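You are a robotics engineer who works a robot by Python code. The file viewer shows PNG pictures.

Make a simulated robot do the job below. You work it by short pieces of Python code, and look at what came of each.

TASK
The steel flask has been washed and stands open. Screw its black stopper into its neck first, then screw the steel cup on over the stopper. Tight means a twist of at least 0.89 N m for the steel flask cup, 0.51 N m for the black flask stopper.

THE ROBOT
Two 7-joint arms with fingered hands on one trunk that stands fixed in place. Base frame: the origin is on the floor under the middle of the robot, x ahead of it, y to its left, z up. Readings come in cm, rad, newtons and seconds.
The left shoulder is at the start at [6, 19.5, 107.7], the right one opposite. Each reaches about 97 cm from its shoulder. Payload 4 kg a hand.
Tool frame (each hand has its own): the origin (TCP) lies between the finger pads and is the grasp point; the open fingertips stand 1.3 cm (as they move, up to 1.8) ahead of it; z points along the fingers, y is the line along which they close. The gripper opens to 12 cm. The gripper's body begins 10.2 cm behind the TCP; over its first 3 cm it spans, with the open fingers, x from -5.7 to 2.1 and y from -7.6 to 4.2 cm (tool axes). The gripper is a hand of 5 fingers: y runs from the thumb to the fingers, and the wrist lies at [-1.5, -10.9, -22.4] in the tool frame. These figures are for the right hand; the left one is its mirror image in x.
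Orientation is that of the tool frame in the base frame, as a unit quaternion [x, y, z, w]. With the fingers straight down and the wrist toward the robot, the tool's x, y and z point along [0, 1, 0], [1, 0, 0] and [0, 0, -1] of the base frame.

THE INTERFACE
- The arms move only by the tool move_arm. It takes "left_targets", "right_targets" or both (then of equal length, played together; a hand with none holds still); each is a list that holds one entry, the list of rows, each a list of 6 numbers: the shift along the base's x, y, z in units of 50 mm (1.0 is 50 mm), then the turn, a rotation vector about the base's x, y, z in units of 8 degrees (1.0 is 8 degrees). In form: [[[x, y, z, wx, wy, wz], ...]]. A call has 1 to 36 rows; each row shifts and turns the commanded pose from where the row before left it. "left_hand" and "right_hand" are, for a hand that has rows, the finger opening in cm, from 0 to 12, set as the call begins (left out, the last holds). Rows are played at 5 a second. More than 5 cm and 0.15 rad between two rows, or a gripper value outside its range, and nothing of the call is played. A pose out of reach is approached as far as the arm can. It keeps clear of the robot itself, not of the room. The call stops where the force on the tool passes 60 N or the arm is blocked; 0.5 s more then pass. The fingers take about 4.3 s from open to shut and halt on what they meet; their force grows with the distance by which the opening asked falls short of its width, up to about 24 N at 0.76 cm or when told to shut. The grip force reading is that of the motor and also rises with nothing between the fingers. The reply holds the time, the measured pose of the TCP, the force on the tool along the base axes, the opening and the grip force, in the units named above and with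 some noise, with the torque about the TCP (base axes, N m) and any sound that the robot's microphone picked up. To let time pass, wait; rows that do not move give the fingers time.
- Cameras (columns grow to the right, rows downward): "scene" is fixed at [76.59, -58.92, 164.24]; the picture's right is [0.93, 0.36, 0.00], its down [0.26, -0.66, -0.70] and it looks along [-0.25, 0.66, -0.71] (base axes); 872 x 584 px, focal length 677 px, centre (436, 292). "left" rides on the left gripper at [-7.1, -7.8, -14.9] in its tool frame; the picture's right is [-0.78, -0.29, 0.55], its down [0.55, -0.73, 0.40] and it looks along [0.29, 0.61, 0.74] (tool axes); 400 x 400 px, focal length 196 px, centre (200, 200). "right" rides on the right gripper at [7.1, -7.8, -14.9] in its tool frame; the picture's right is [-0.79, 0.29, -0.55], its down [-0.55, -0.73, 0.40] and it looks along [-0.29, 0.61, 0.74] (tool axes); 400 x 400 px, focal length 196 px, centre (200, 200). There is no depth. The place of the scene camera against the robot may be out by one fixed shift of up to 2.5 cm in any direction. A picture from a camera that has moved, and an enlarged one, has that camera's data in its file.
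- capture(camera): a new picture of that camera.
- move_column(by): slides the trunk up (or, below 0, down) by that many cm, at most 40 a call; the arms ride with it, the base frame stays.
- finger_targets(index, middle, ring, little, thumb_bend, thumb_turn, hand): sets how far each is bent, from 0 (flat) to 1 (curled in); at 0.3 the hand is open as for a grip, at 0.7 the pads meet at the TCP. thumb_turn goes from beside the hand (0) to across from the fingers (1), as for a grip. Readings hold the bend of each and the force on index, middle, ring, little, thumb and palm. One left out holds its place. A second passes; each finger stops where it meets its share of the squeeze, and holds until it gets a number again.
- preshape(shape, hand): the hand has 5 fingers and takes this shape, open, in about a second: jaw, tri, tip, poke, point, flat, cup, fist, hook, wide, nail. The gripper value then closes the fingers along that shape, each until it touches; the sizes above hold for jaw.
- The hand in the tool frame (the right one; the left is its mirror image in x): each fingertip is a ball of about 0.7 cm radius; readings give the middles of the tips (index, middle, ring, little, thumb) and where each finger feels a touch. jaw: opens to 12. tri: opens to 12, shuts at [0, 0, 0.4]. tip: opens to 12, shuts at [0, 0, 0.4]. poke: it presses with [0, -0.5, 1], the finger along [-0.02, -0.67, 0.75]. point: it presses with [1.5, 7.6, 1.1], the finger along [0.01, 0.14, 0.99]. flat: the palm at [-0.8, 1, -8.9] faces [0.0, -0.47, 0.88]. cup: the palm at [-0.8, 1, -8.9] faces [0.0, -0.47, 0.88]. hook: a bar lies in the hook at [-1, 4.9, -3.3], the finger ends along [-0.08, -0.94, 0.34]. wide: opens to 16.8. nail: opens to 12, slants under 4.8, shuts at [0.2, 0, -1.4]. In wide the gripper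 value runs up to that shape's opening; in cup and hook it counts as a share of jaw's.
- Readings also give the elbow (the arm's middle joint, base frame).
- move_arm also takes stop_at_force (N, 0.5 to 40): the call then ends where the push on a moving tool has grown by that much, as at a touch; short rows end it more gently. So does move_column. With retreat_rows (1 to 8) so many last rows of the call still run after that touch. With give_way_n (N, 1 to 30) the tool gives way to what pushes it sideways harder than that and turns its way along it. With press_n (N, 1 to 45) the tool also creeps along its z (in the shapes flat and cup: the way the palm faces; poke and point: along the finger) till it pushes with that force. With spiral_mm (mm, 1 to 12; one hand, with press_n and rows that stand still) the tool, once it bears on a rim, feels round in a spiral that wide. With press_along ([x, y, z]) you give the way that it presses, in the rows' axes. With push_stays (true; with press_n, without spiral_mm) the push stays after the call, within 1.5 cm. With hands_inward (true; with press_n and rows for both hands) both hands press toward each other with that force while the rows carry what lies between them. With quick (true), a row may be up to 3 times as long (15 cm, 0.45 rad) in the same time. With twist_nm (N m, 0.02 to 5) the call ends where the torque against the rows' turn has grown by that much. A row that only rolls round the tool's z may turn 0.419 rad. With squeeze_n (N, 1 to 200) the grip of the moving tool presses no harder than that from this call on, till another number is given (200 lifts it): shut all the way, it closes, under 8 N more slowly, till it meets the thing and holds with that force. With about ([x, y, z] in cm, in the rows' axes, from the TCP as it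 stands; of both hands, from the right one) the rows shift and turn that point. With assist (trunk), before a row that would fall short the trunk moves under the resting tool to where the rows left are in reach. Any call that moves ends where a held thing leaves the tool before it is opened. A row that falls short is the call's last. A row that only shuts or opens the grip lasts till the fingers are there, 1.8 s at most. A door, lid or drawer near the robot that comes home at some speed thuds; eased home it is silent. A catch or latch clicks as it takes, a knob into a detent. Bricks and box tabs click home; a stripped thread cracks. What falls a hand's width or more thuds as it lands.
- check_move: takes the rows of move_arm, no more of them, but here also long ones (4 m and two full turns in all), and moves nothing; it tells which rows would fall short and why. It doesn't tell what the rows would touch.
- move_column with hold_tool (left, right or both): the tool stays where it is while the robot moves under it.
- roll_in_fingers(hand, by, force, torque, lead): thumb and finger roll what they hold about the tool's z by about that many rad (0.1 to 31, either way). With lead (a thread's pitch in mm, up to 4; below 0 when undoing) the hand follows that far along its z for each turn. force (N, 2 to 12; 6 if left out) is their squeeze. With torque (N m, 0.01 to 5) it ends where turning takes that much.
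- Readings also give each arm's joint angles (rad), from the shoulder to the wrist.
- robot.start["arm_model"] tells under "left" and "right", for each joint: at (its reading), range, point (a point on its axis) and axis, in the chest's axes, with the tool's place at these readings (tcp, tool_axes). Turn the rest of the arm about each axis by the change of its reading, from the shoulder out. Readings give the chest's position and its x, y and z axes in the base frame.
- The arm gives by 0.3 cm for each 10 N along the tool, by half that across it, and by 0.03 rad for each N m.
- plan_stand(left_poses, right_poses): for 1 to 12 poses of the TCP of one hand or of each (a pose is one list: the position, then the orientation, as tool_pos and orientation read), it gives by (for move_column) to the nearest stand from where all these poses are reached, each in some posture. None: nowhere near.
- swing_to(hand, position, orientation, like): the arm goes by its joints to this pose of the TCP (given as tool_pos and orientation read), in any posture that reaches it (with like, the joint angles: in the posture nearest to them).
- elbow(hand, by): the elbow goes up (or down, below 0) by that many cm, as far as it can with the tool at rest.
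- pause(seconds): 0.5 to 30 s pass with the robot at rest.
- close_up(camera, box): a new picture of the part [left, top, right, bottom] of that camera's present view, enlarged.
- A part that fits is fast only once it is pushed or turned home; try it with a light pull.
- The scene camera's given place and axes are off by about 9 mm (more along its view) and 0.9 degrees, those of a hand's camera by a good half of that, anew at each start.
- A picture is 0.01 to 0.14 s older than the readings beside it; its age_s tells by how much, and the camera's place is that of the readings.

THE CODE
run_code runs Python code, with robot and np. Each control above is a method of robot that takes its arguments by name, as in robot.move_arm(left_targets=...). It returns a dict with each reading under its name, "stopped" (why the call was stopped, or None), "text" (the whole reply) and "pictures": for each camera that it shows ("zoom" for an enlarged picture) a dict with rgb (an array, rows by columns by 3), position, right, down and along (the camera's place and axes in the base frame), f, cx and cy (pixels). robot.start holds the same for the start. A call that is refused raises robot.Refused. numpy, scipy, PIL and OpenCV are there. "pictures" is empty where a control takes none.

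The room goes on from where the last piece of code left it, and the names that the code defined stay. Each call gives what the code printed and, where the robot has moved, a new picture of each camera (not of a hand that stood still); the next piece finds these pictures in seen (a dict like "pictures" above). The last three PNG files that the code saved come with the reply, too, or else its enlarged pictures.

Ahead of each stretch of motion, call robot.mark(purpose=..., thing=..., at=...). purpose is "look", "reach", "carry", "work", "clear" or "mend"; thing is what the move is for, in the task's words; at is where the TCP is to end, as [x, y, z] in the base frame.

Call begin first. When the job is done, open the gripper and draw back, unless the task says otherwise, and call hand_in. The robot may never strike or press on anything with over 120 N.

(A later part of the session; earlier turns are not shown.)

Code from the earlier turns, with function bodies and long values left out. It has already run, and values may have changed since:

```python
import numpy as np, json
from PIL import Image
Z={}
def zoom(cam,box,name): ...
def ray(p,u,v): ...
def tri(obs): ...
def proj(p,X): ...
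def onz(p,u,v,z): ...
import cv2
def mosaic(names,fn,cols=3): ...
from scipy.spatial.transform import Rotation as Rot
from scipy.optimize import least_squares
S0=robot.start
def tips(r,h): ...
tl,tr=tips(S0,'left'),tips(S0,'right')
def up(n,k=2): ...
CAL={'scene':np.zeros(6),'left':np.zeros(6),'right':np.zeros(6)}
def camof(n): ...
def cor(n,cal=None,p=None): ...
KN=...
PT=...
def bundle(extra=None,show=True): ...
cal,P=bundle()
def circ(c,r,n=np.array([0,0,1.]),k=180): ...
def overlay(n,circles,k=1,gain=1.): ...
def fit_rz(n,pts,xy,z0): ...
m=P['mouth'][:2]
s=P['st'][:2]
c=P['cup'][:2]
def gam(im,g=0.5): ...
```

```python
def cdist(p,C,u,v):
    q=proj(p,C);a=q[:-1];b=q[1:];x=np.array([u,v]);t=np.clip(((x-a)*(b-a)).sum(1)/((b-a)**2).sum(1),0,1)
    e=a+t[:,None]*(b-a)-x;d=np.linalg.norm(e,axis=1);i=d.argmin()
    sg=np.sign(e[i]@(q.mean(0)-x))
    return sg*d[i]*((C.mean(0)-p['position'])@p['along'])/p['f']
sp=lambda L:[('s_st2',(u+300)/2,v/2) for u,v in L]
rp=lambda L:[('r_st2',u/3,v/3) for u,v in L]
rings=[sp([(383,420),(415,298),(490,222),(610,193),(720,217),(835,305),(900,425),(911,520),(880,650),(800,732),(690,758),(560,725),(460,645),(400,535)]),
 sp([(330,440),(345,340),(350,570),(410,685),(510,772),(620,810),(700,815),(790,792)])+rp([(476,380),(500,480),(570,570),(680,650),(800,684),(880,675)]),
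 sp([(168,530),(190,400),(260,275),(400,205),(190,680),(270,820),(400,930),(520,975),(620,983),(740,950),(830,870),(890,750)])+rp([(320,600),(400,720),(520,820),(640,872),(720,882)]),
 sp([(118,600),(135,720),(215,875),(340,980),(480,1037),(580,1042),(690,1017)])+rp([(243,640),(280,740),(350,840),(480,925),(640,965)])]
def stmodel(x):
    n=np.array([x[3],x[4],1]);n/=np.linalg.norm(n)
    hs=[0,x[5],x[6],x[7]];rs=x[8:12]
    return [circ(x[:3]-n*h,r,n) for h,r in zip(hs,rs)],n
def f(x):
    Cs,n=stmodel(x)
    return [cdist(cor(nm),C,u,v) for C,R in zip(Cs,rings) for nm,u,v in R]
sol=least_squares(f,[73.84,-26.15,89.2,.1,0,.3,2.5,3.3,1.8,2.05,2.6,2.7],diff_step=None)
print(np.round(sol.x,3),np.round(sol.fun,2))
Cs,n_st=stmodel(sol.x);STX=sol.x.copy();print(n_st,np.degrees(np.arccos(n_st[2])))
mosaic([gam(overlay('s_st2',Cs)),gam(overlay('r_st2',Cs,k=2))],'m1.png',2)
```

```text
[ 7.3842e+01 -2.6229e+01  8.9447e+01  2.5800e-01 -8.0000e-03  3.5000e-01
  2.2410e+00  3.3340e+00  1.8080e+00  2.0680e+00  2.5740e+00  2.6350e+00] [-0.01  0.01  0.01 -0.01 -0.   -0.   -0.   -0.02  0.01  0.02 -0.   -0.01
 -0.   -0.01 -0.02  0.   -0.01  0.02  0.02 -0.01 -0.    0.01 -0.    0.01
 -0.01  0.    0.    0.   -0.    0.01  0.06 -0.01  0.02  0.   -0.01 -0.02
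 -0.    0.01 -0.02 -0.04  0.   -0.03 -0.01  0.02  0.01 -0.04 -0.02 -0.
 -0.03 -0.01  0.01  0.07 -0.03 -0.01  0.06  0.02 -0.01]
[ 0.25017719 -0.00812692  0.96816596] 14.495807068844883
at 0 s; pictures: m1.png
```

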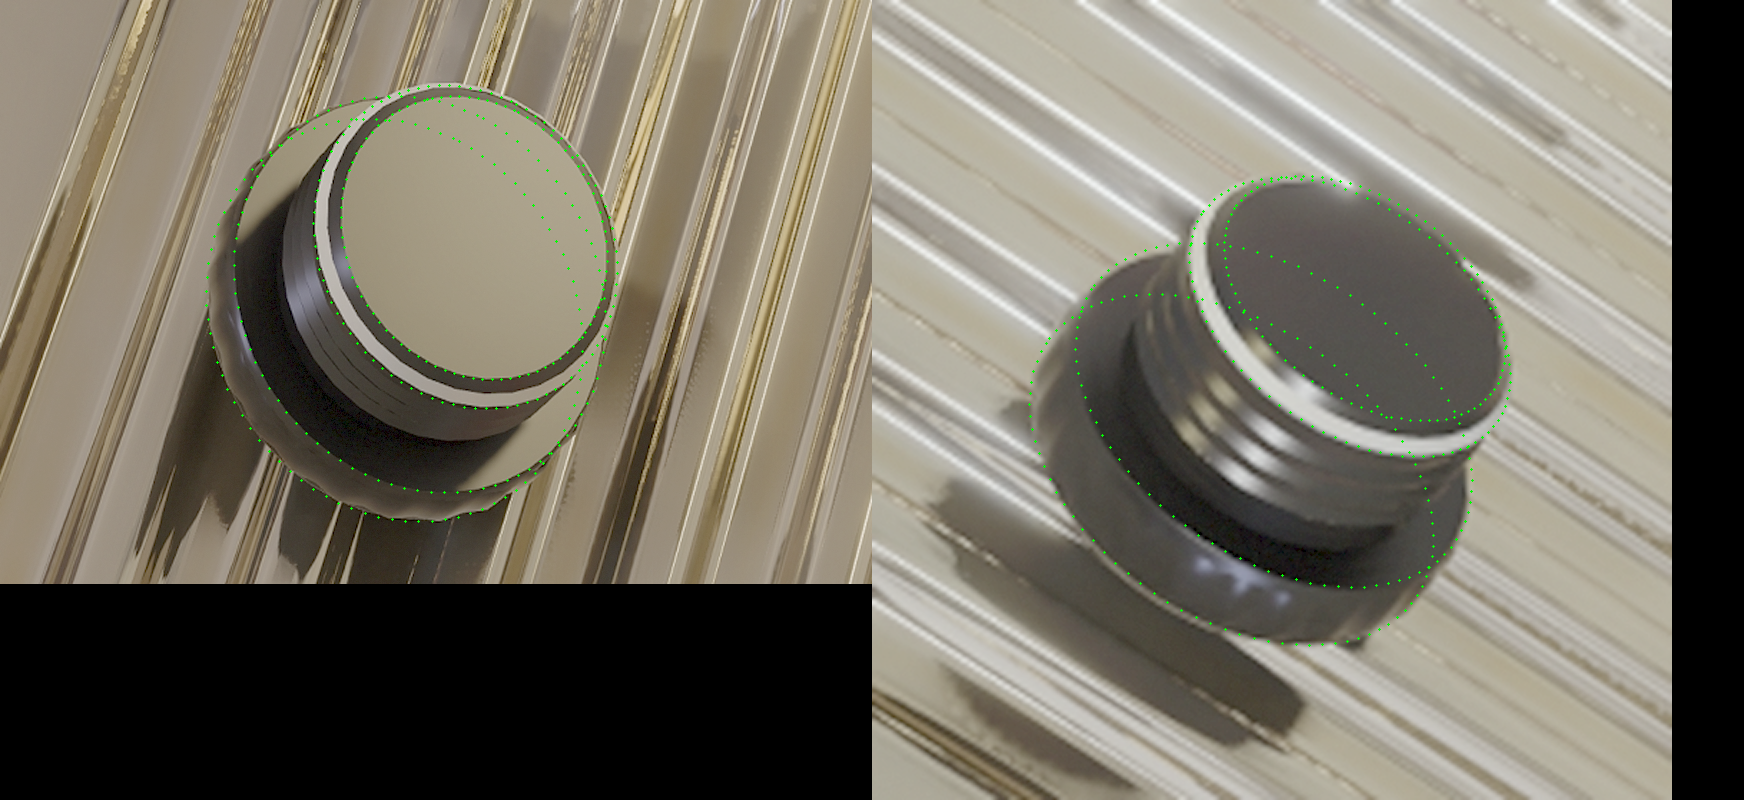

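```python
AM=robot.start['arm_model']
def fk(h,q,chest=np.array([0.05,-0.07,107.73])):
    m=AM[h];R=np.eye(3);t=np.zeros(3);pts=[];axs=[]
    for i in range(7):
        p=np.array(m['point'][i]);a=np.array(m['axis'][i]);a=a/np.linalg.norm(a)
        pts.append(R@p+t+chest);axs.append(R@a)
        Ri=Rot.from_rotvec(a*(q[i]-m['at'][i])).as_matrix()
        t=R@(p-Ri@p)+t;R=R@Ri
    return R@np.array(m['tcp'])+t+chest,R@np.array(m['tool_axes']).T,np.array(pts),np.array(axs)
def ik(h,pos,R,q0,chest=np.array([0.05,-0.07,107.73]),w=0.3):
    rg=np.array(AM[h]['range']);q0=np.clip(q0,rg[:,0]+.051,rg[:,1]-.051)
    def f(q):
        p,Rr,_,_=fk(h,q,chest)
        return np.concatenate([p-pos,30*Rot.from_matrix(Rr@R.T).as_rotvec(),w*(q-q0)])
    s=least_squares(f,q0,bounds=(rg[:,0]+.05,rg[:,1]-.05))
    return s.x,np.linalg.norm(s.fun[:6])
RD=np.array([[0,1,0],[1,0,0],[0,0,-1.]]).T
def Rz(d): return Rot.from_euler('z',d,degrees=True).as_matrix()
def Rx(d): return Rot.from_euler('x',d,degrees=True).as_matrix()
def Ry(d): return Rot.from_euler('y',d,degrees=True).as_matrix()
for dz in (0,5,9):
  ch=np.array([0.05,-0.07,107.73+dz])
  for h in('left','right'):
    ok=[]
    for sg in(-1,1):
        q=np.array(S0[h+'_joint angles'])
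        for a in range(0,150,5):
            y=(-25 if h=='left' else 0)+sg*a
            q,e=ik(h,np.array([74.2,-14.8,109.5]),Rz(y)@RD,q,ch)
            if e>0.1 or q[3]<0.4:break
            last=(y,np.round(q,2))
        ok.append(last)
    print(dz,h,ok)
  for y in(-60,-40,-20,0,20):
    q,e=ik('left',np.array([82,-1.9,90.]),Rz(y)@RD,np.array(S0['left_joint angles']),ch);print('  cup',y,np.round(q,2),round(e,2))
for q4 in (0.05,.2,.3,.4,.5,.6,.8,1.):
    q=np.array(S0['left_joint angles']);q[3]=q4;p=fk('left',q)[2];print(q4,np.linalg.norm(p[5]-p[1]))
```

```text
0 left [(-50, array([-0.41,  1.15,  0.57,  0.54, -0.65,  1.12, -0.22])), (15, array([-0.68,  1.23,  0.03,  0.52, -0.84,  1.27,  1.05]))]
0 right [(-85, array([-0.42,  1.15, -0.13,  0.5 , -0.84,  1.77,  1.76])), (75, array([ 0.08,  1.02,  0.89,  0.5 , -0.53,  1.53, -1.01]))]
  cup -60 [-0.06  1.51  1.31  0.4  -1.23  1.14 -0.67] 0.58
  cup -40 [-0.12  1.25  0.48  0.77 -0.67  0.74 -0.21] 0.02
  cup -20 [-0.25  1.16  0.17  0.96 -0.76  0.58  0.37] 0.01
  cup 0 [-0.39  1.18 -0.07  0.99 -0.83  0.61  0.87] 0.01
  cup 20 [-0.46  1.27 -0.14  0.86 -0.87  0.82  1.23] 0.01
5 left [(-65, array([-0.36,  1.28,  0.79,  0.42, -0.71,  1.21, -0.54])), (25, array([-0.7 ,  1.28, -0.08,  0.58, -0.81,  1.27,  1.26]))]
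5 right [(-90, array([-0.43,  1.16, -0.22,  0.62, -0.74,  1.71,  1.9 ])), (85, array([ 0.09,  1.13,  1.  ,  0.44, -0.61,  1.61, -1.19]))]
  cup -60 [-0.04  1.56  1.25  0.41 -1.2   1.08 -0.7 ] 0.49
  cup -40 [-0.09  1.3   0.47  0.79 -0.7   0.66 -0.2 ] 0.02
  cup -20 [-0.23  1.22  0.13  0.98 -0.79  0.49  0.41] 0.01
  cup 0 [-0.39  1.25 -0.13  1.   -0.84  0.52  0.93] 0.01
  cup 20 [-0.45  1.33 -0.19  0.88 -0.88  0.74  1.29] 0.01
9 left [(-70, array([-0.31,  1.3 ,  0.81,  0.49, -0.68,  1.17, -0.63])), (35, array([-0.68,  1.43, -0.01,  0.4 , -0.9 ,  1.4 ,  1.4 ]))]
9 right [(-95, array([-0.43,  1.23, -0.29,  0.6 , -0.65,  1.7 ,  1.98])), (90, array([ 0.13,  1.18,  1.03,  0.47, -0.64,  1.61, -1.28]))]
  cup -60 [-0.02  1.62  1.29  0.41 -1.24  1.03 -0.72] 0.58
  cup -40 [-0.07  1.37  0.47  0.78 -0.73  0.62 -0.21] 0.03
  cup -20 [-0.22  1.28  0.11  0.97 -0.82  0.43  0.44] 0.01
  cup 0 [-0.39  1.32 -0.17  0.99 -0.84  0.46  0.97] 0.01
  cup 20 [-0.44  1.4  -0.21  0.87 -0.89  0.69  1.33] 0.01
0.05 71.16250000337008
0.2 71.68487323927333
0.3 71.81050161940708
0.4 71.75759538796596
0.5 71.52628889870422
0.6 71.11716962120674
0.8 69.77009998514916
1.0 67.73007998264264
at 0 s; pictures: none, as the robot has not moved
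```

```python
from scipy.spatial.transform import Slerp
from scipy.interpolate import CubicSpline
r=robot.capture(camera='scene');print(r.keys(),r['text'])
LAST=robot.start
def pose(h,r=None):
    r=LAST if r is None else r
    return np.array(r[h+'_tool_pos'],float),Rot.from_quat(r[h+'_orientation']).as_matrix()
def bez(pts,s):
    pts=[np.asarray(p,float) for p in pts]
    while len(pts)>1: pts=[(1-s)*a+s*b for a,b in zip(pts[:-1],pts[1:])]
    return pts[0]
def ease(t,a=0.25):
    t=np.clip(t,0,1);v=1/(1-a)
    return v*t*t/(2*a) if t<a else (1-v*(1-t)**2/(2*a) if t>1-a else v*(t-a/2))
def path(pts,R0,R1,n,rs=(0,1),ps=(0,1),a=0.25):
    ss=np.linspace(0,1,300);B=np.array([bez(pts,s) for s in ss]);L=np.r_[0,np.cumsum(np.linalg.norm(np.diff(B,axis=0),axis=1))]
    sl=Slerp([0,1],Rot.from_matrix([R0,R1]));out=[]
    for i in range(n+1):
        t=i/n;e=ease((t-ps[0])/(ps[1]-ps[0]),a)
        s=np.interp(e*L[-1],L,ss) if L[-1]>1e-6 else 0
        out.append((bez(pts,s),sl(min(1,max(0,ease((t-rs[0])/(rs[1]-rs[0]),a)))).as_matrix()))
    return out
def rows(P):
    out=[]
    for (p0,R0),(p1,R1) in zip(P[:-1],P[1:]):
        out.append([float(v) for v in np.r_[(p1-p0)/5,np.degrees(Rot.from_matrix(R1@R0.T).as_rotvec())/8]])
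    return out
def rowmax(R):
    R=np.array(R);return round(np.linalg.norm(R[:,:3],axis=1).max()*5,2),round(np.radians(np.linalg.norm(R[:,3:],axis=1).max()*8),3)
def spheres(h,gap=12):
    g=gap/2+.7;S=[]
    def cap(a,b,ra,rb,k=4):
        for t in np.linspace(0,1,k):S.append(list((1-t)*np.array(a)+t*np.array(b))+[(1-t)*ra+t*rb])
    for xm,xt,zt,gg in((1.4,.6,1.,g),(-.8,-1.1,1.,g),(-2.9,-2.7,.4,6.8),(-4.8,-4.3,-1.5,6.9)):
        pip=(xt*.5+xm*.5,4.2+gg*.53,-4.2)
        cap((xm,4,-8.3),pip,1.1,1.);cap(pip,(xt,gg,zt),1.,.72,5)
        cap((xm*.7-.5,-3,-12.5),(xm*.9,3,-9),1.8,1.4)
    cap((.3,-3,-10.5),(0,-2-g*.5,-5),1.9,1.2);cap((0,-2-g*.5,-5),(0,-g,.8),1.2,.72,5)
    cap((-1.5,-5,-14.6),(-1.5,-10.9,-22.4),3.8,5.5)
    S.append([7.5,-8.7,-16,3.]);S.append([4,-8.5,-17.5,2.])
    S=np.array(S)
    if h=='left':S[:,0]*=-1
    return S
def world(h,p,R,gap):
    S=spheres(h,gap);return p+S[:,:3]@R.T,S[:,3]
def dcyl(X,c,r,z0,z1):
    dr=np.linalg.norm(X[:,:2]-c,axis=1)-r;dz=np.maximum(z0-X[:,2],X[:,2]-z1)
    return np.where((dr>0)&(dz>0),np.hypot(dr,dz),np.maximum(dr,dz))
FL=P['mouth'].copy();CU=P['cup'].copy()
def clear(h,PP,gap):
    o={'flask':[],'cup':[],'top':[]}
    for p,R in PP:
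        X,r=world(h,p,R,gap)
        o['flask'].append((np.minimum(dcyl(X,FL[:2],3.47,85,103.4),dcyl(X,FL[:2],2.8,85,107.6))-r).min())
        o['cup'].append((dcyl(X,CU[:2],3.5,85,91.9)-r).min());o['top'].append((X[:,2]-r).min()-86)
    return {k:(round(float(min(v)),1),int(np.argmin(v))) for k,v in o.items()}
def between(PL,PR,gl,gr):
    o=[]
    for (p,R),(p2,R2) in zip(PL,PR):
        X,r=world('left',p,R,gl);Y,s=world('right',p2,R2,gr)
        o.append(round(float((np.linalg.norm(X[:,None]-Y[None],axis=2)-r[:,None]-s[None]).min()),1))
    return o
def align(a,b):
    a=a/np.linalg.norm(a);b=b/np.linalg.norm(b);v=np.cross(a,b);s=np.linalg.norm(v)
    return Rot.from_rotvec(v/max(s,1e-12)*np.arctan2(s,a@b)).as_matrix()
UP=np.array([0,0,1.])
p0,R0=pose('right')
for yaw in(0,15,25,35,45,60):
    Rg=align(UP,n_st)@Rz(yaw)@RD;pg=STX[:3].copy()
    PP=path([p0,pg+n_st*16+[0,-2,0],pg],R0,Rg,20,rs=(0,.8))
    print(yaw,clear('right',PP,7),rowmax(rows(PP)))
Rg=align(UP,n_st)@Rz(30)@RD
PP=path([p0,pg+n_st*16+[0,-2,0],pg],R0,Rg,20,rs=(0,.8))
print(robot.check_move(right_targets=[rows(PP)]))
```

```text
dict_keys(['stopped', 'text', 'taken', 'pictures']) taken
0 {'flask': (0.4, 19), 'cup': (18.8, 20), 'top': (0.6, 20)} (np.float64(3.28), np.float64(0.021))
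15 {'flask': (3.3, 19), 'cup': (17.3, 20), 'top': (0.5, 20)} (np.float64(3.28), np.float64(0.03))
25 {'flask': (5.0, 20), 'cup': (16.3, 20), 'top': (0.5, 20)} (np.float64(3.28), np.float64(0.042))
35 {'flask': (4.2, 20), 'cup': (15.5, 20), 'top': (0.6, 20)} (np.float64(3.28), np.float64(0.055))
45 {'flask': (3.1, 20), 'cup': (14.9, 20), 'top': (0.7, 20)} (np.float64(3.28), np.float64(0.069))
60 {'flask': (1.7, 20), 'cup': (14.5, 20), 'top': (0.9, 20)} (np.float64(3.28), np.float64(0.09))
{'stopped': None, 'text': 'every row is in reach\nright fingertips at the last pose, as now bent (base frame): [[78.9, -22.3, 87.6], [79.7, -23.8, 87.4], [80.7, -25.2, 87.7], [82.0, -26.5, 89.2], [68.0, -29.5, 90.7]]', 'every row is in reach': '', 'right fingertips at the last pose, as now bent (base frame)': [[78.9, -22.3, 87.6], [79.7, -23.8, 87.4], [80.7, -25.2, 87.7], [82.0, -26.5, 89.2], [68.0, -29.5, 90.7]], 'pictures': {}}
at 0 s; pictures: scene
```

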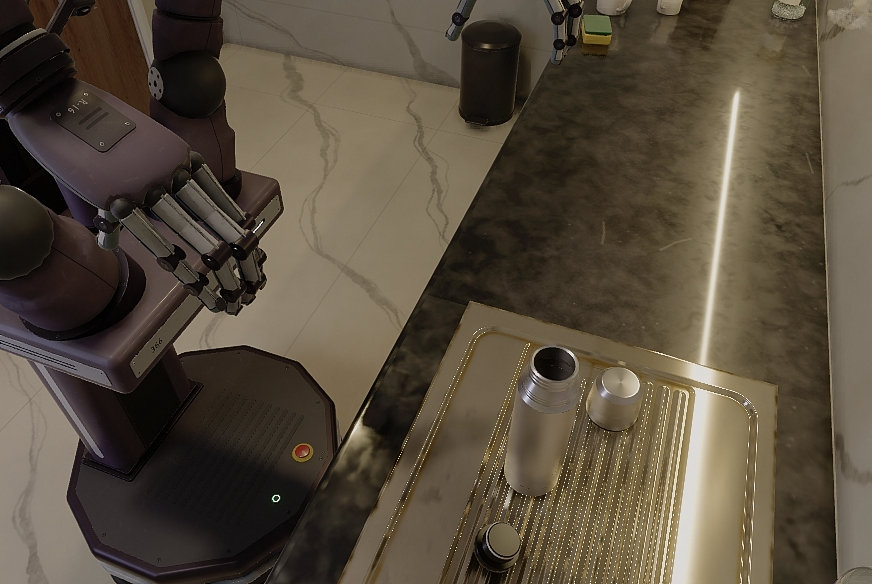

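```python
HIST=[]
def show(r,hands=('left','right'),full=False):
    print('t',r.get('t'),'stopped',r['stopped'],'chest',r.get('chest position'))
    known=('tool_pos','orientation','wrist_force','ft_torque','finger_gap','grip_force','shape','bend','finger forces','fingertips','joint angles','elbow')
    for line in r['text'].split('\n'):
        if line.startswith(('t:','chest ','trunk travel')):continue
        if any(line.startswith(h+'_') for h in('left','right') if h not in hands):continue
        print('  ',line)
def do(fn,hands=('left','right'),**k):
    global LAST
    r=getattr(robot,fn)(**k);LAST=r;HIST.append(r);show(r,hands);return r
Rg=align(UP,n_st)@Rz(28)@RD;pg=STX[:3].copy()
robot.mark(purpose='reach',thing='black flask stopper',at=[float(v) for v in pg])
do('preshape',('right',),shape='tri',hand='right')
p0,R0=pose('right')
PP=path([p0,pg+n_st*17+[0,-1.5,0],pg+n_st*3.5],R0,Rg,18,rs=(0,.9))
print(clear('right',PP,7),rowmax(rows(PP)))
r=do('move_arm',('right',),right_targets=[rows(PP)],right_hand=6.5)
```

```text
t 0.9 stopped None chest [0.04, -0.07, 107.73]
   right_tool_pos: [44.82, -30.04, 125.59]
   right_orientation: [0.707, 0.707, -0.001, 0.0]
   right_wrist_force: [0.4, -0.4, -0.1]
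   right_ft_torque: [0.01, -0.02, 0.0]
   right_finger_gap: 12.01
   right_grip_force: 0.1
   right_shape: tri
   right_bend: [0.3, 0.3, 0.92, 0.93, 0.3, 0.97]
   right_finger forces: [0.1, 0.0, 0.0, 0.0, 0.0, 0.0]
   right_fingertips: [[0.86, 6.7, 0.45], [-0.86, 6.7, 0.49], [-2.4, -1.14, -5.87], [-3.95, -1.23, -6.79], [0.0, -6.71, 0.17]]
   right_joint angles: [0.105, -0.328, 0.29, 1.864, -0.363, 1.014, 0.182]
   right_elbow: [-1.9, -29.37, 140.82]
{'flask': (5.3, 18), 'cup': (16.4, 18), 'top': (3.9, 18)} (np.float64(3.47), np.float64(0.045))
t 5.6 stopped None chest [0.21, 0.05, 107.76]
   right_tool_pos: [74.58, -26.18, 92.84]
   right_orientation: [0.513, 0.849, -0.059, -0.109]
   right_wrist_force: [-0.2, -0.8, 0.1]
   right_ft_torque: [-0.02, -0.05, -0.01]
   right_finger_gap: 6.29
   right_grip_force: 0.0
   right_shape: tri
   right_bend: [0.48, 0.49, 0.95, 0.96, 0.49, 1.0]
   right_finger forces: [0.1, 0.0, 0.0, 0.0, 0.0, 0.0]
   right_fingertips: [[0.92, 3.91, 0.55], [-0.91, 3.96, 0.43], [-2.36, -1.06, -6.66], [-3.71, -1.07, -7.19], [-0.03, -4.01, 0.4]]
   right_joint angles: [0.19, 0.906, 0.304, 0.977, -0.319, 0.967, -0.401]
   right_elbow: [35.6, -30.39, 124.01]
   right joints allow a turn about the tool's z of: [1.92, -0.349]
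at 6 s; pictures: scene, right
```

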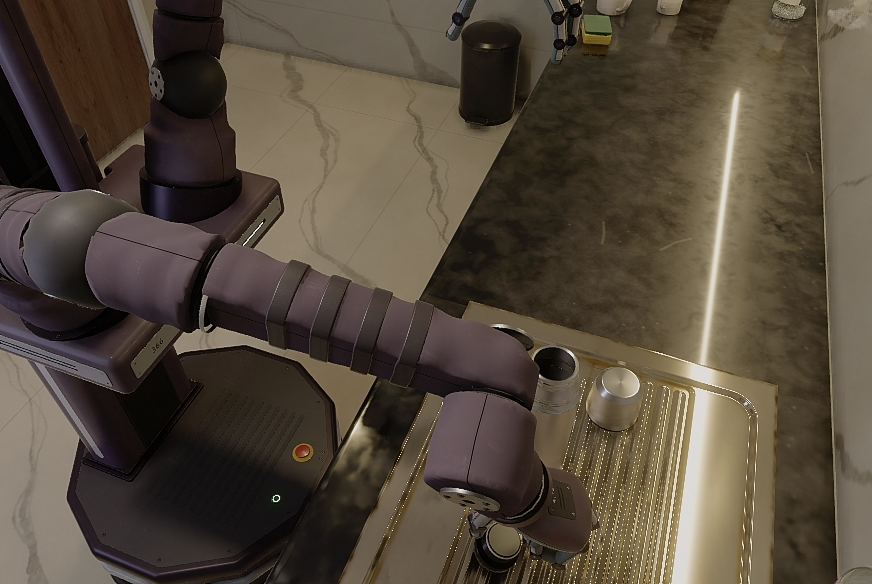

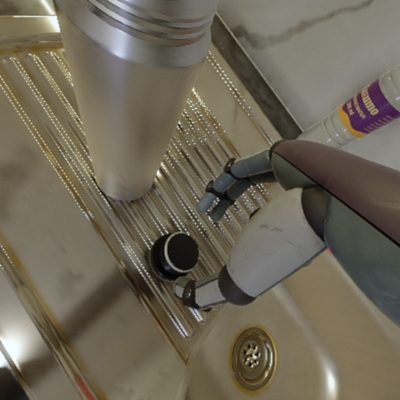

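```python
zoom('right',[140,180,260,300],'r1_a')
zoom('right',[140,222,210,292],'r1_st')
zoom('right',[30,0,240,210],'r1_fl')
zoom('scene',[455,490,605,584],'s1_st')
R1=LAST
T=tips(LAST,'right')
def ball(n,X,r=.72):
    p=cor(n);return circ(X,r,X-p['position'],60)
flc=lambda F:[circ([F[0],F[1],z],r) for r,z in((2.15,107.6),(2.51,107.58),(3.34,103.43),(3.01,104.17),(3.47,87.54),(3.41,85.6))]
mosaic([gam(overlay('r1_st',Cs,2),.7),gam(overlay('r1_a',Cs+[ball('r1_a',t) for t in T],2),.7),overlay('r1_fl',flc(FL),2),gam(overlay('s1_st',Cs+[ball('s1_st',t) for t in T]),.6)],'m1.png',2)
```

```text
r1_a 652.1 200.0 66.7 (400, 400, 3)
r1_st 1117.8 342.9 -125.7 (400, 400, 3)
r1_fl 372.6 323.8 381.0 (400, 400, 3)
s1_st 3935.3 -110.5 -1113.5 (584, 872, 3)
at 6 s; pictures: m1.png
```

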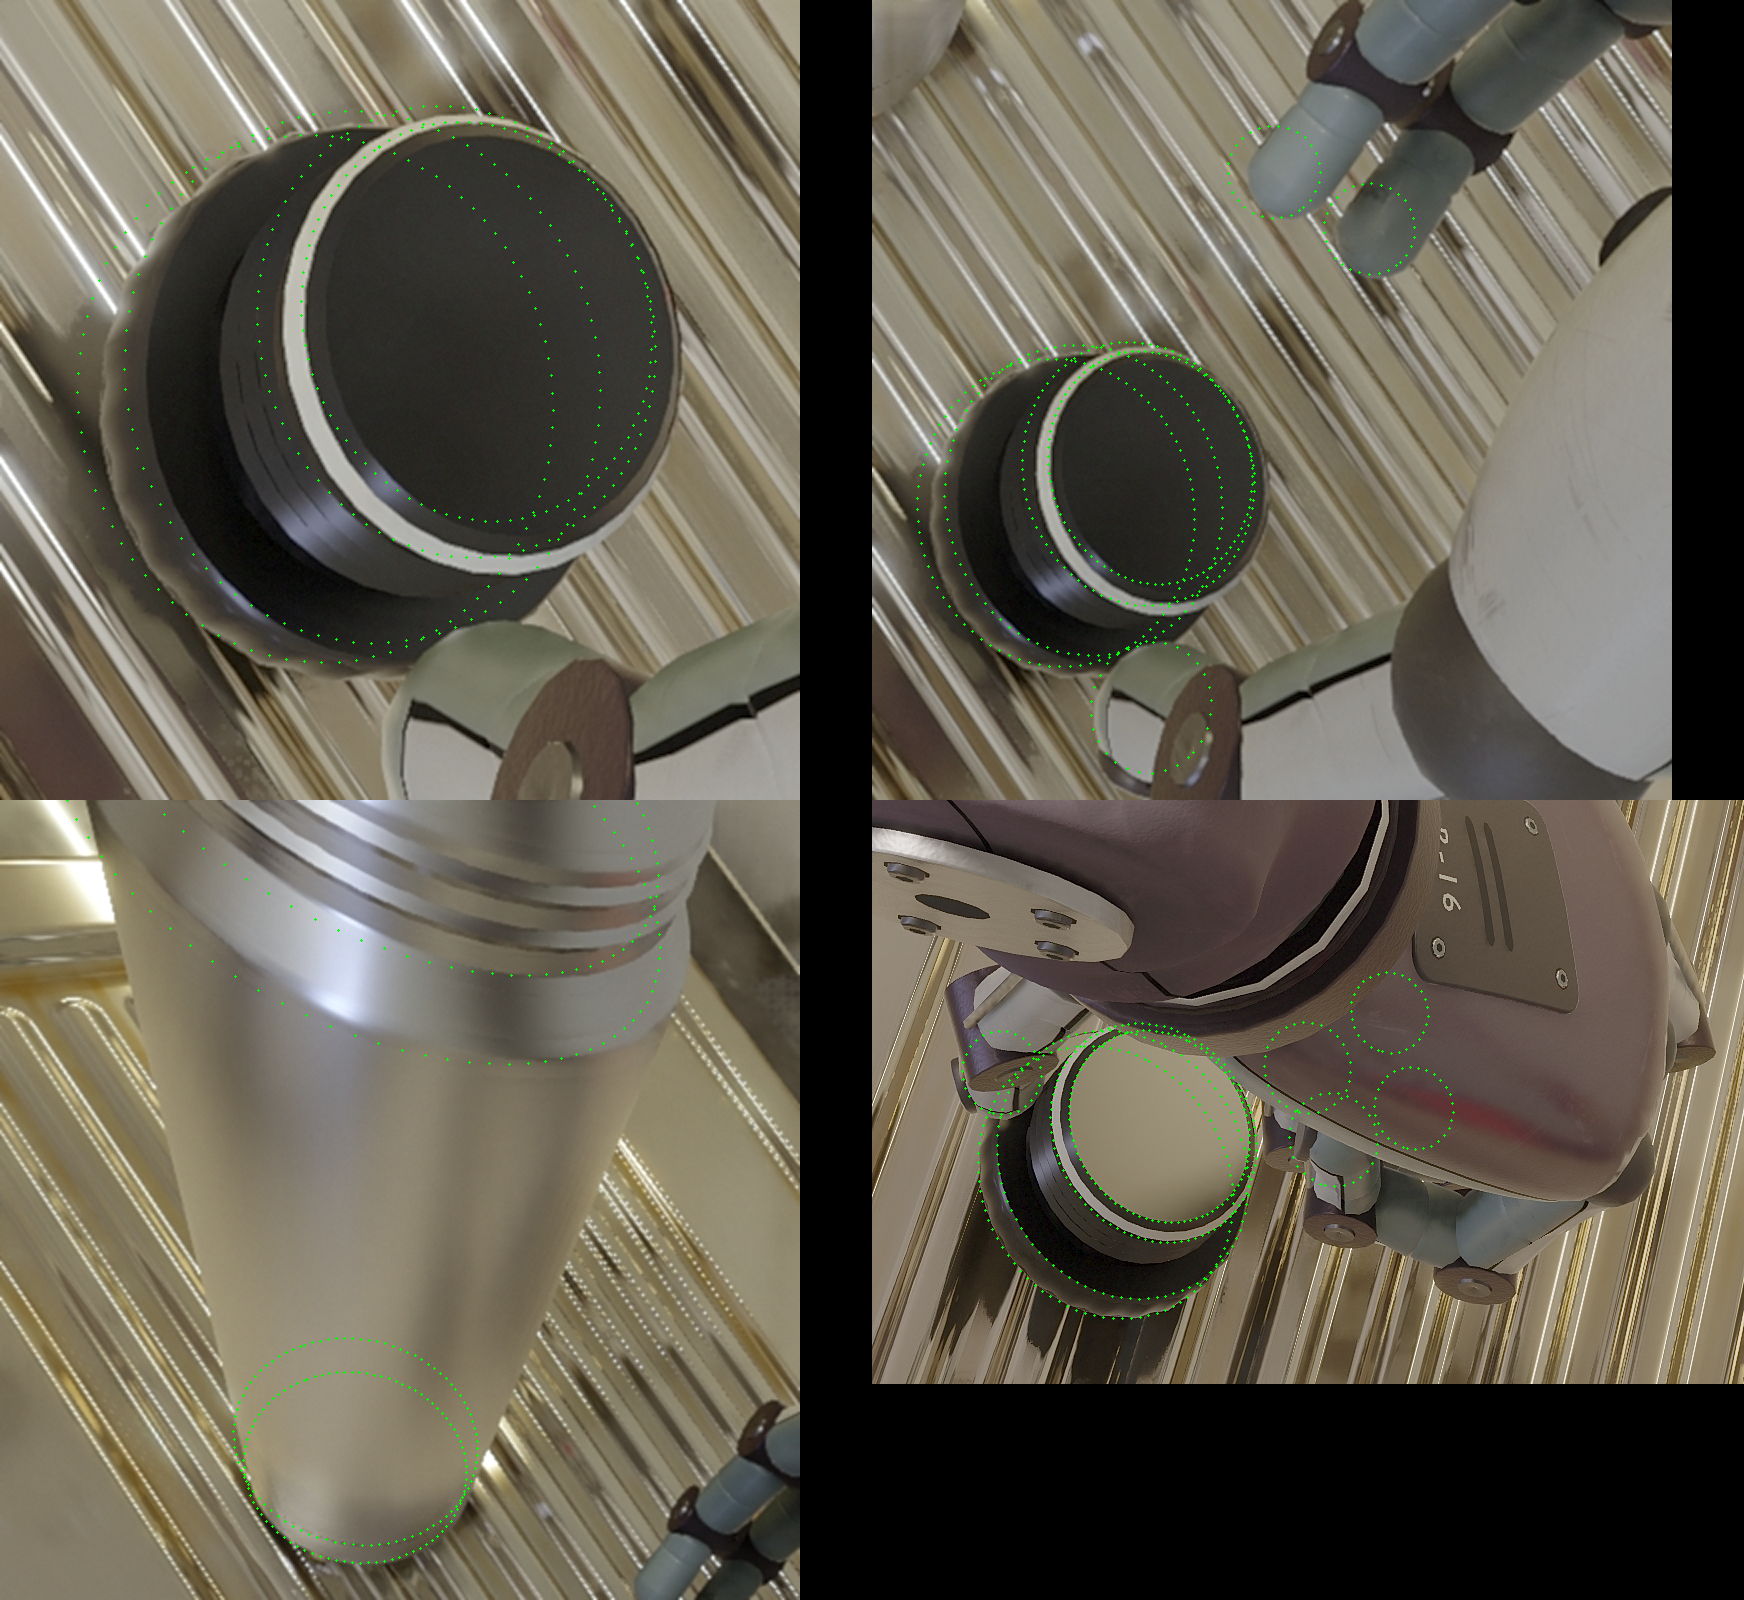

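```python
p0,R0=pose('right')
pg=STX[:3]+Rg@np.array([-0.17,-0.02,0.55])
robot.mark(purpose='reach',thing='black flask stopper',at=[float(v) for v in pg])
r=do('move_arm',('right',),right_targets=[rows(path([p0,pg],R0,Rg,6))])
r=do('move_arm',('right',),right_targets=[[[0]*6]],right_hand=0,squeeze_n=10)
zoom('right',[140,180,260,300],'r2_a')
```

```text
t 7.3 stopped None chest [0.22, 0.04, 107.76]
   right_tool_pos: [73.82, -26.43, 88.78]
   right_orientation: [0.508, 0.852, -0.061, -0.111]
   right_wrist_force: [0.4, 0.3, -1.9]
   right_ft_torque: [0.0, -0.01, 0.0]
   right_finger_gap: 6.29
   right_grip_force: 0.1
   right_shape: tri
   right_bend: [0.48, 0.49, 0.95, 0.96, 0.49, 1.0]
   right_finger forces: [0.0, 0.0, 0.0, 0.0, 0.0, 0.1]
   right_fingertips: [[0.92, 3.91, 0.55], [-0.91, 3.96, 0.43], [-2.36, -1.06, -6.66], [-3.71, -1.07, -7.19], [-0.03, -4.01, 0.4]]
   right_joint angles: [0.215, 0.922, 0.29, 1.051, -0.312, 0.883, -0.424]
   right_elbow: [35.66, -30.9, 122.91]
   right joints allow a turn about the tool's z of: [1.92, -0.524]
t 9.6 stopped None chest [0.22, 0.04, 107.76]
   right_tool_pos: [73.83, -26.42, 88.81]
   right_orientation: [0.508, 0.852, -0.061, -0.111]
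   right_wrist_force: [-0.3, 0.6, 0.4]
   right_mean force: [-0.03, -0.29, 0.11]
   right_ft_torque: [-0.01, 0.0, 0.02]
   right_finger_gap: 3.13
   right_grip_force: 7.9
   right_shape: tri
   right_bend: [0.61, 0.62, 0.99, 1.0, 0.6, 1.0]
   right_finger forces: [4.5, 3.8, 0.0, 0.0, 7.9, 0.0]
   right_fingertips: [[0.93, 2.15, 0.48], [-0.88, 1.86, 0.5], [-2.43, -0.91, -7.27], [-3.72, -0.91, -7.94], [0.02, -2.73, 0.39]]
   right_touch: [[0.67, 1.6, 0.5], [-0.82, 1.52, 0.46], -, -, [0.02, -2.35, 0.37]]
   right_joint angles: [0.215, 0.92, 0.288, 1.051, -0.312, 0.883, -0.424]
   right_elbow: [35.66, -30.9, 122.91]
   right joints allow a turn about the tool's z of: [1.92, -0.524]
r2_a 652.1 200.0 66.7 (400, 400, 3)
at 10 s; pictures: scene, right, 040_zoom.png
```

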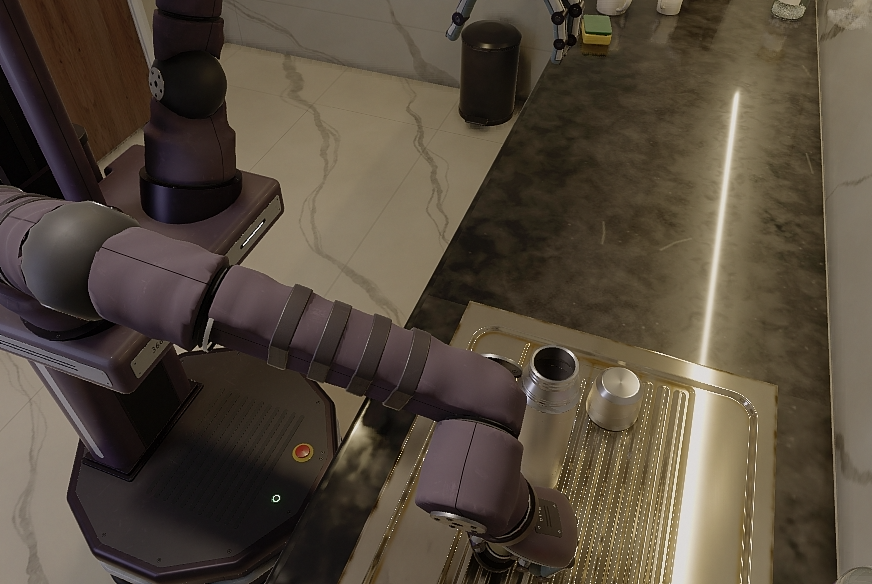

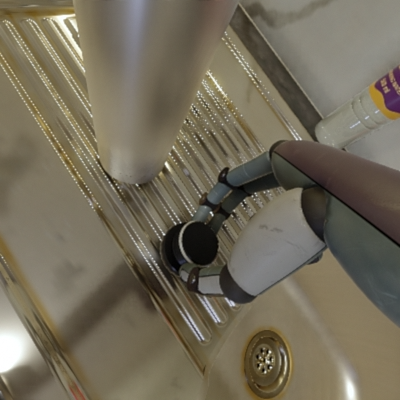

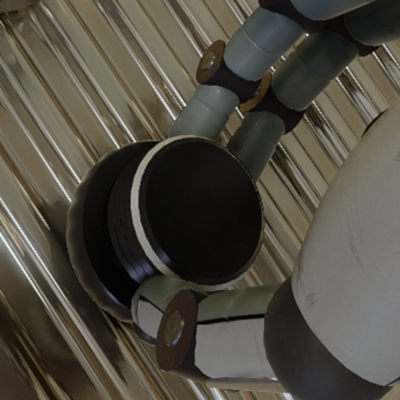

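```python
p0,R0=pose('right')
robot.mark(purpose='carry',thing='black flask stopper',at=[float(p0[0]),float(p0[1]),float(p0[2]+8.8)])
r=do('move_column',by=8.8,hold_tool='left')
zoom('right',[150,205,230,285],'r3_st');R3=LAST
mosaic([gam(up('r3_st',3),.55)],'m1.png',1)
```

```text
t 11.5 stopped None chest [0.27, -0.05, 116.45]
   left_tool_pos: [57.68, 17.66, 124.31]
   left_orientation: [0.707, 0.707, 0.0, 0.0]
   left_wrist_force: [0.3, -0.4, -0.7]
   left_ft_torque: [-0.02, 0.01, 0.02]
   left_finger_gap: 11.95
   left_grip_force: 0.1
   left_shape: jaw
   left_bend: [0.3, 0.3, 0.3, 0.3, 0.3, 0.97]
   left_finger forces: [0.1, 0.0, 0.0, 0.0, 0.1, 0.1]
   left_fingertips: [[-0.59, 6.66, 0.47], [1.11, 6.68, 0.54], [2.77, 6.82, 0.03], [4.29, 6.9, -1.78], [-0.04, -6.67, 0.18]]
   left_joint angles: [-0.405, 0.066, -0.038, 1.913, -0.749, 0.763, 0.702]
   left_elbow: [11.59, 29.5, 150.23]
   right_tool_pos: [73.85, -26.37, 97.66]
   right_orientation: [0.508, 0.852, -0.061, -0.111]
   right_wrist_force: [-0.3, -0.6, 0.6]
   right_ft_torque: [-0.01, -0.02, 0.0]
   right_finger_gap: 3.02
   right_grip_force: 9.9
   right_shape: tri
   right_bend: [0.61, 0.62, 1.0, 1.0, 0.6, 1.0]
   right_finger forces: [5.2, 5.4, 0.0, 0.0, 10.3, 0.0]
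   right_fingertips: [[0.94, 1.98, 0.47], [-0.88, 1.86, 0.5], [-2.4, -0.6, -7.94], [-3.76, -0.66, -8.37], [0.02, -2.73, 0.39]]
   right_touch: [[0.78, 1.56, 0.51], [-0.68, 1.44, 0.47], -, -, [0.0, -2.3, 0.38]]
   right_joint angles: [0.225, 0.922, 0.309, 1.054, -0.332, 0.885, -0.415]
   right_elbow: [35.69, -31.3, 132.02]
r3_st 978.1 250.0 -25.0 (400, 400, 3)
at 11 s; pictures: scene, right, m1.png
```

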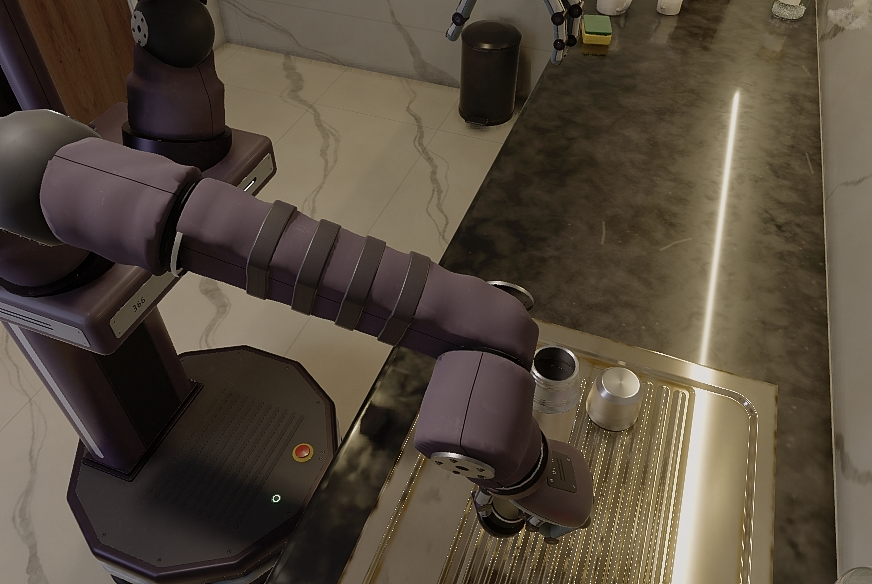

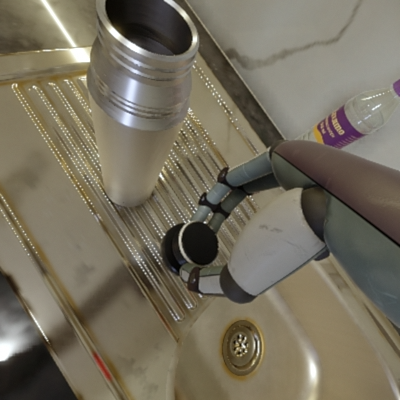

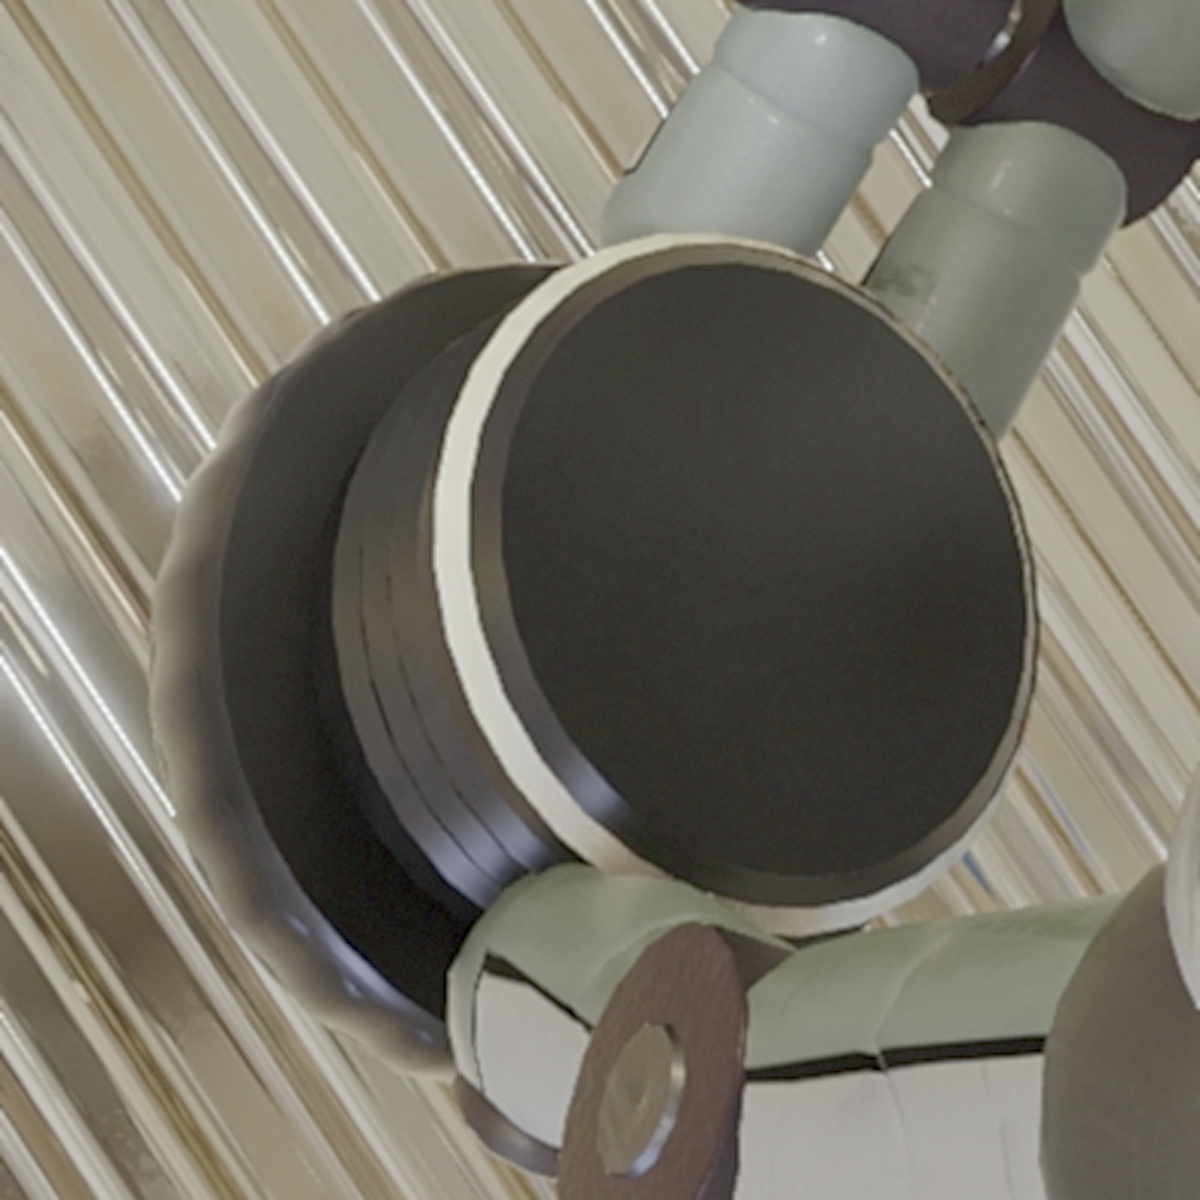

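```python
zoom('right',[75,0,215,140],'r3_fl');zoom('right',[90,140,170,220],'r3_base')
mosaic([overlay('r3_fl',flc(FL),2),overlay('r3_base',flc(FL),2)],'m1.png',2)
def frame(z,y):
    z=np.array(z,float);z/=np.linalg.norm(z);y=np.array(y,float);y-=z*(y@z);y/=np.linalg.norm(y)
    return np.stack([np.cross(y,z),y,z],1)
def dirv(az,el):
    az,el=np.radians([az,el]);return np.array([np.cos(el)*np.cos(az),np.cos(el)*np.sin(az),np.sin(el)])
def simq(h,PP,q=None):
    q=np.array(LAST[h+'_joint angles']) if q is None else q;ch=np.array(LAST['chest position']);out=[]
    for p,R in PP:
        q,e=ik(h,p,R,q,ch);out.append((q,e,fk(h,q,ch)[2]))
    return out
pr,Rr=pose('right');pl,Rl=pose('left')
for az,el in((90,0),(90,15),(100,15),(90,30)):
    a=dirv(az,el);H=np.array([61,-15,111.])
    RHr=frame(a,[1,0,0]);RHl=frame(-a,[1,0,0])
    PR=path([pr,[68,-28,108],H],Rr,RHr,20);PL=path([pl,H+a*18+[0,0,2],H+a*6],Rl,RHl,20)
    print(az,el,clear('right',PR,4),clear('left',PL,8),rowmax(rows(PR)),rowmax(rows(PL)),between(PL,PR,8,4)[-5:])
    o=simq('right',PR);print(np.round(o[-1][0],2),round(max(x[1] for x in o),2),np.round(o[-1][2][[3,5]],1).tolist(),min(x[0][5] for x in o))
    o2=simq('left',PL);print(np.round(o2[-1][0],2),round(max(x[1] for x in o2),2),np.round(o2[-1][2][[3,5]],1).tolist(),min(x[0][5] for x in o2))
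for phi in(40,50,60,75):
    Rf=frame(dirv(phi,0),dirv(phi-90,0));pf=np.array([74.2,-14.8,96.])
    P2=path([H,H-a*8,pf-Rf[:,2]*14,pf],RHr,Rf,20)
    o3=simq('right',P2,o[-1][0]);print(phi,clear('right',P2,11),np.round(o3[-1][0],2),round(max(x[1] for x in o3),2),np.round(o3[-1][2][[3,5]],1).tolist())
```

```text
r3_fl 558.9 357.1 571.4 (400, 400, 3)
r3_base 978.1 550.0 300.0 (400, 400, 3)
90 0 {'flask': (1.9, 15), 'cup': (18.7, 0), 'top': (8.7, 0)} {'flask': (4.9, 20), 'cup': (16.6, 20), 'top': (18.0, 20)} (np.float64(1.57), np.float64(0.105)) (np.float64(2.02), np.float64(0.105)) [7.6, 5.5, 4.1, 3.3, 3.0]
[ 1.08  0.87  0.97  1.72  0.98  0.69 -0.75] 0.0 [[22.2, -48.7, 128.4], [50.1, -37.4, 109.5]] 0.6924344920500906
[ 0.87  1.44  1.38  1.87  0.7  -0.1  -0.83] 0.01 [[31.5, 43.8, 111.8], [50.1, 13.4, 109.5]] -0.09798612857917721
90 15 {'flask': (1.6, 15), 'cup': (18.7, 0), 'top': (8.7, 0)} {'flask': (5.6, 20), 'cup': (18.9, 20), 'top': (22.1, 20)} (np.float64(1.57), np.float64(0.121)) (np.float64(1.97), np.float64(0.087)) [7.6, 5.5, 4.1, 3.3, 3.0]
[ 1.13  1.07  1.01  1.68  1.04  0.78 -0.78] 0.0 [[22.8, -50.4, 121.5], [50.1, -36.2, 103.8]] 0.7814821292803451
[ 0.67  0.95  1.2   1.95  0.34 -0.17 -0.12] 0.01 [[31.3, 40.7, 129.4], [50.1, 12.8, 116.9]] -0.17157967796624865
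100 15 {'flask': (1.2, 18), 'cup': (18.7, 0), 'top': (8.7, 0)} {'flask': (7.1, 20), 'cup': (20.1, 20), 'top': (22.4, 20)} (np.float64(1.57), np.float64(0.118)) (np.float64(1.97), np.float64(0.088)) [7.8, 5.6, 4.1, 3.3, 3.0]
[ 1.02  1.08  0.95  1.53  0.9   0.96 -0.62] 0.0 [[25.6, -48.7, 121.6], [54.0, -37.6, 103.3]] 0.8903282930232455
[ 0.03  0.57  0.44  2.22 -0.28 -0.71  0.97] 0.01 [[28.0, 28.1, 143.0], [45.5, 10.6, 116.4]] -0.7127955662465
90 30 {'flask': (1.4, 14), 'cup': (18.7, 0), 'top': (7.0, 20)} {'flask': (6.4, 20), 'cup': (21.5, 20), 'top': (24.3, 20)} (np.float64(1.57), np.float64(0.138)) (np.float64(1.99), np.float64(0.07)) [7.6, 5.5, 4.1, 3.3, 3.0]
[ 1.14  1.26  1.04  1.65  1.09  0.87 -0.79] 0.0 [[23.3, -50.5, 114.6], [50.1, -33.6, 98.5]] 0.8716990997740778
[ 0.18  0.54  0.68  1.99 -0.03 -0.15  0.55] 0.0 [[27.0, 30.6, 142.9], [50.1, 10.3, 123.9]] -0.14519141643184805
40 {'flask': (1.6, 20), 'cup': (10.1, 20), 'top': (1.6, 13)} [ 1.1   1.68  1.    1.7   2.35  0.8  -2.71] 0.01 [[24.9, -45.3, 101.0], [50.1, -20.9, 94.5]]
50 {'flask': (1.6, 20), 'cup': (11.1, 20), 'top': (1.6, 13)} [ 1.14  1.66  1.06  1.61  2.12  0.52 -2.49] 0.01 [[23.9, -46.3, 101.5], [51.5, -25.0, 94.5]]
60 {'flask': (1.6, 20), 'cup': (11.4, 20), 'top': (1.5, 14)} [ 1.16  1.7   1.26  1.48  1.36  0.18 -1.79] 0.0 [[23.4, -46.2, 100.9], [53.6, -28.7, 94.5]]
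75 {'flask': (1.6, 20), 'cup': (9.8, 20), 'top': (1.5, 14)} [ 0.92  1.36  0.94  1.29  0.97  0.52 -0.99] 0.0 [[29.7, -45.7, 112.5], [57.9, -33.6, 94.5]]
at 11 s; pictures: m1.png
```

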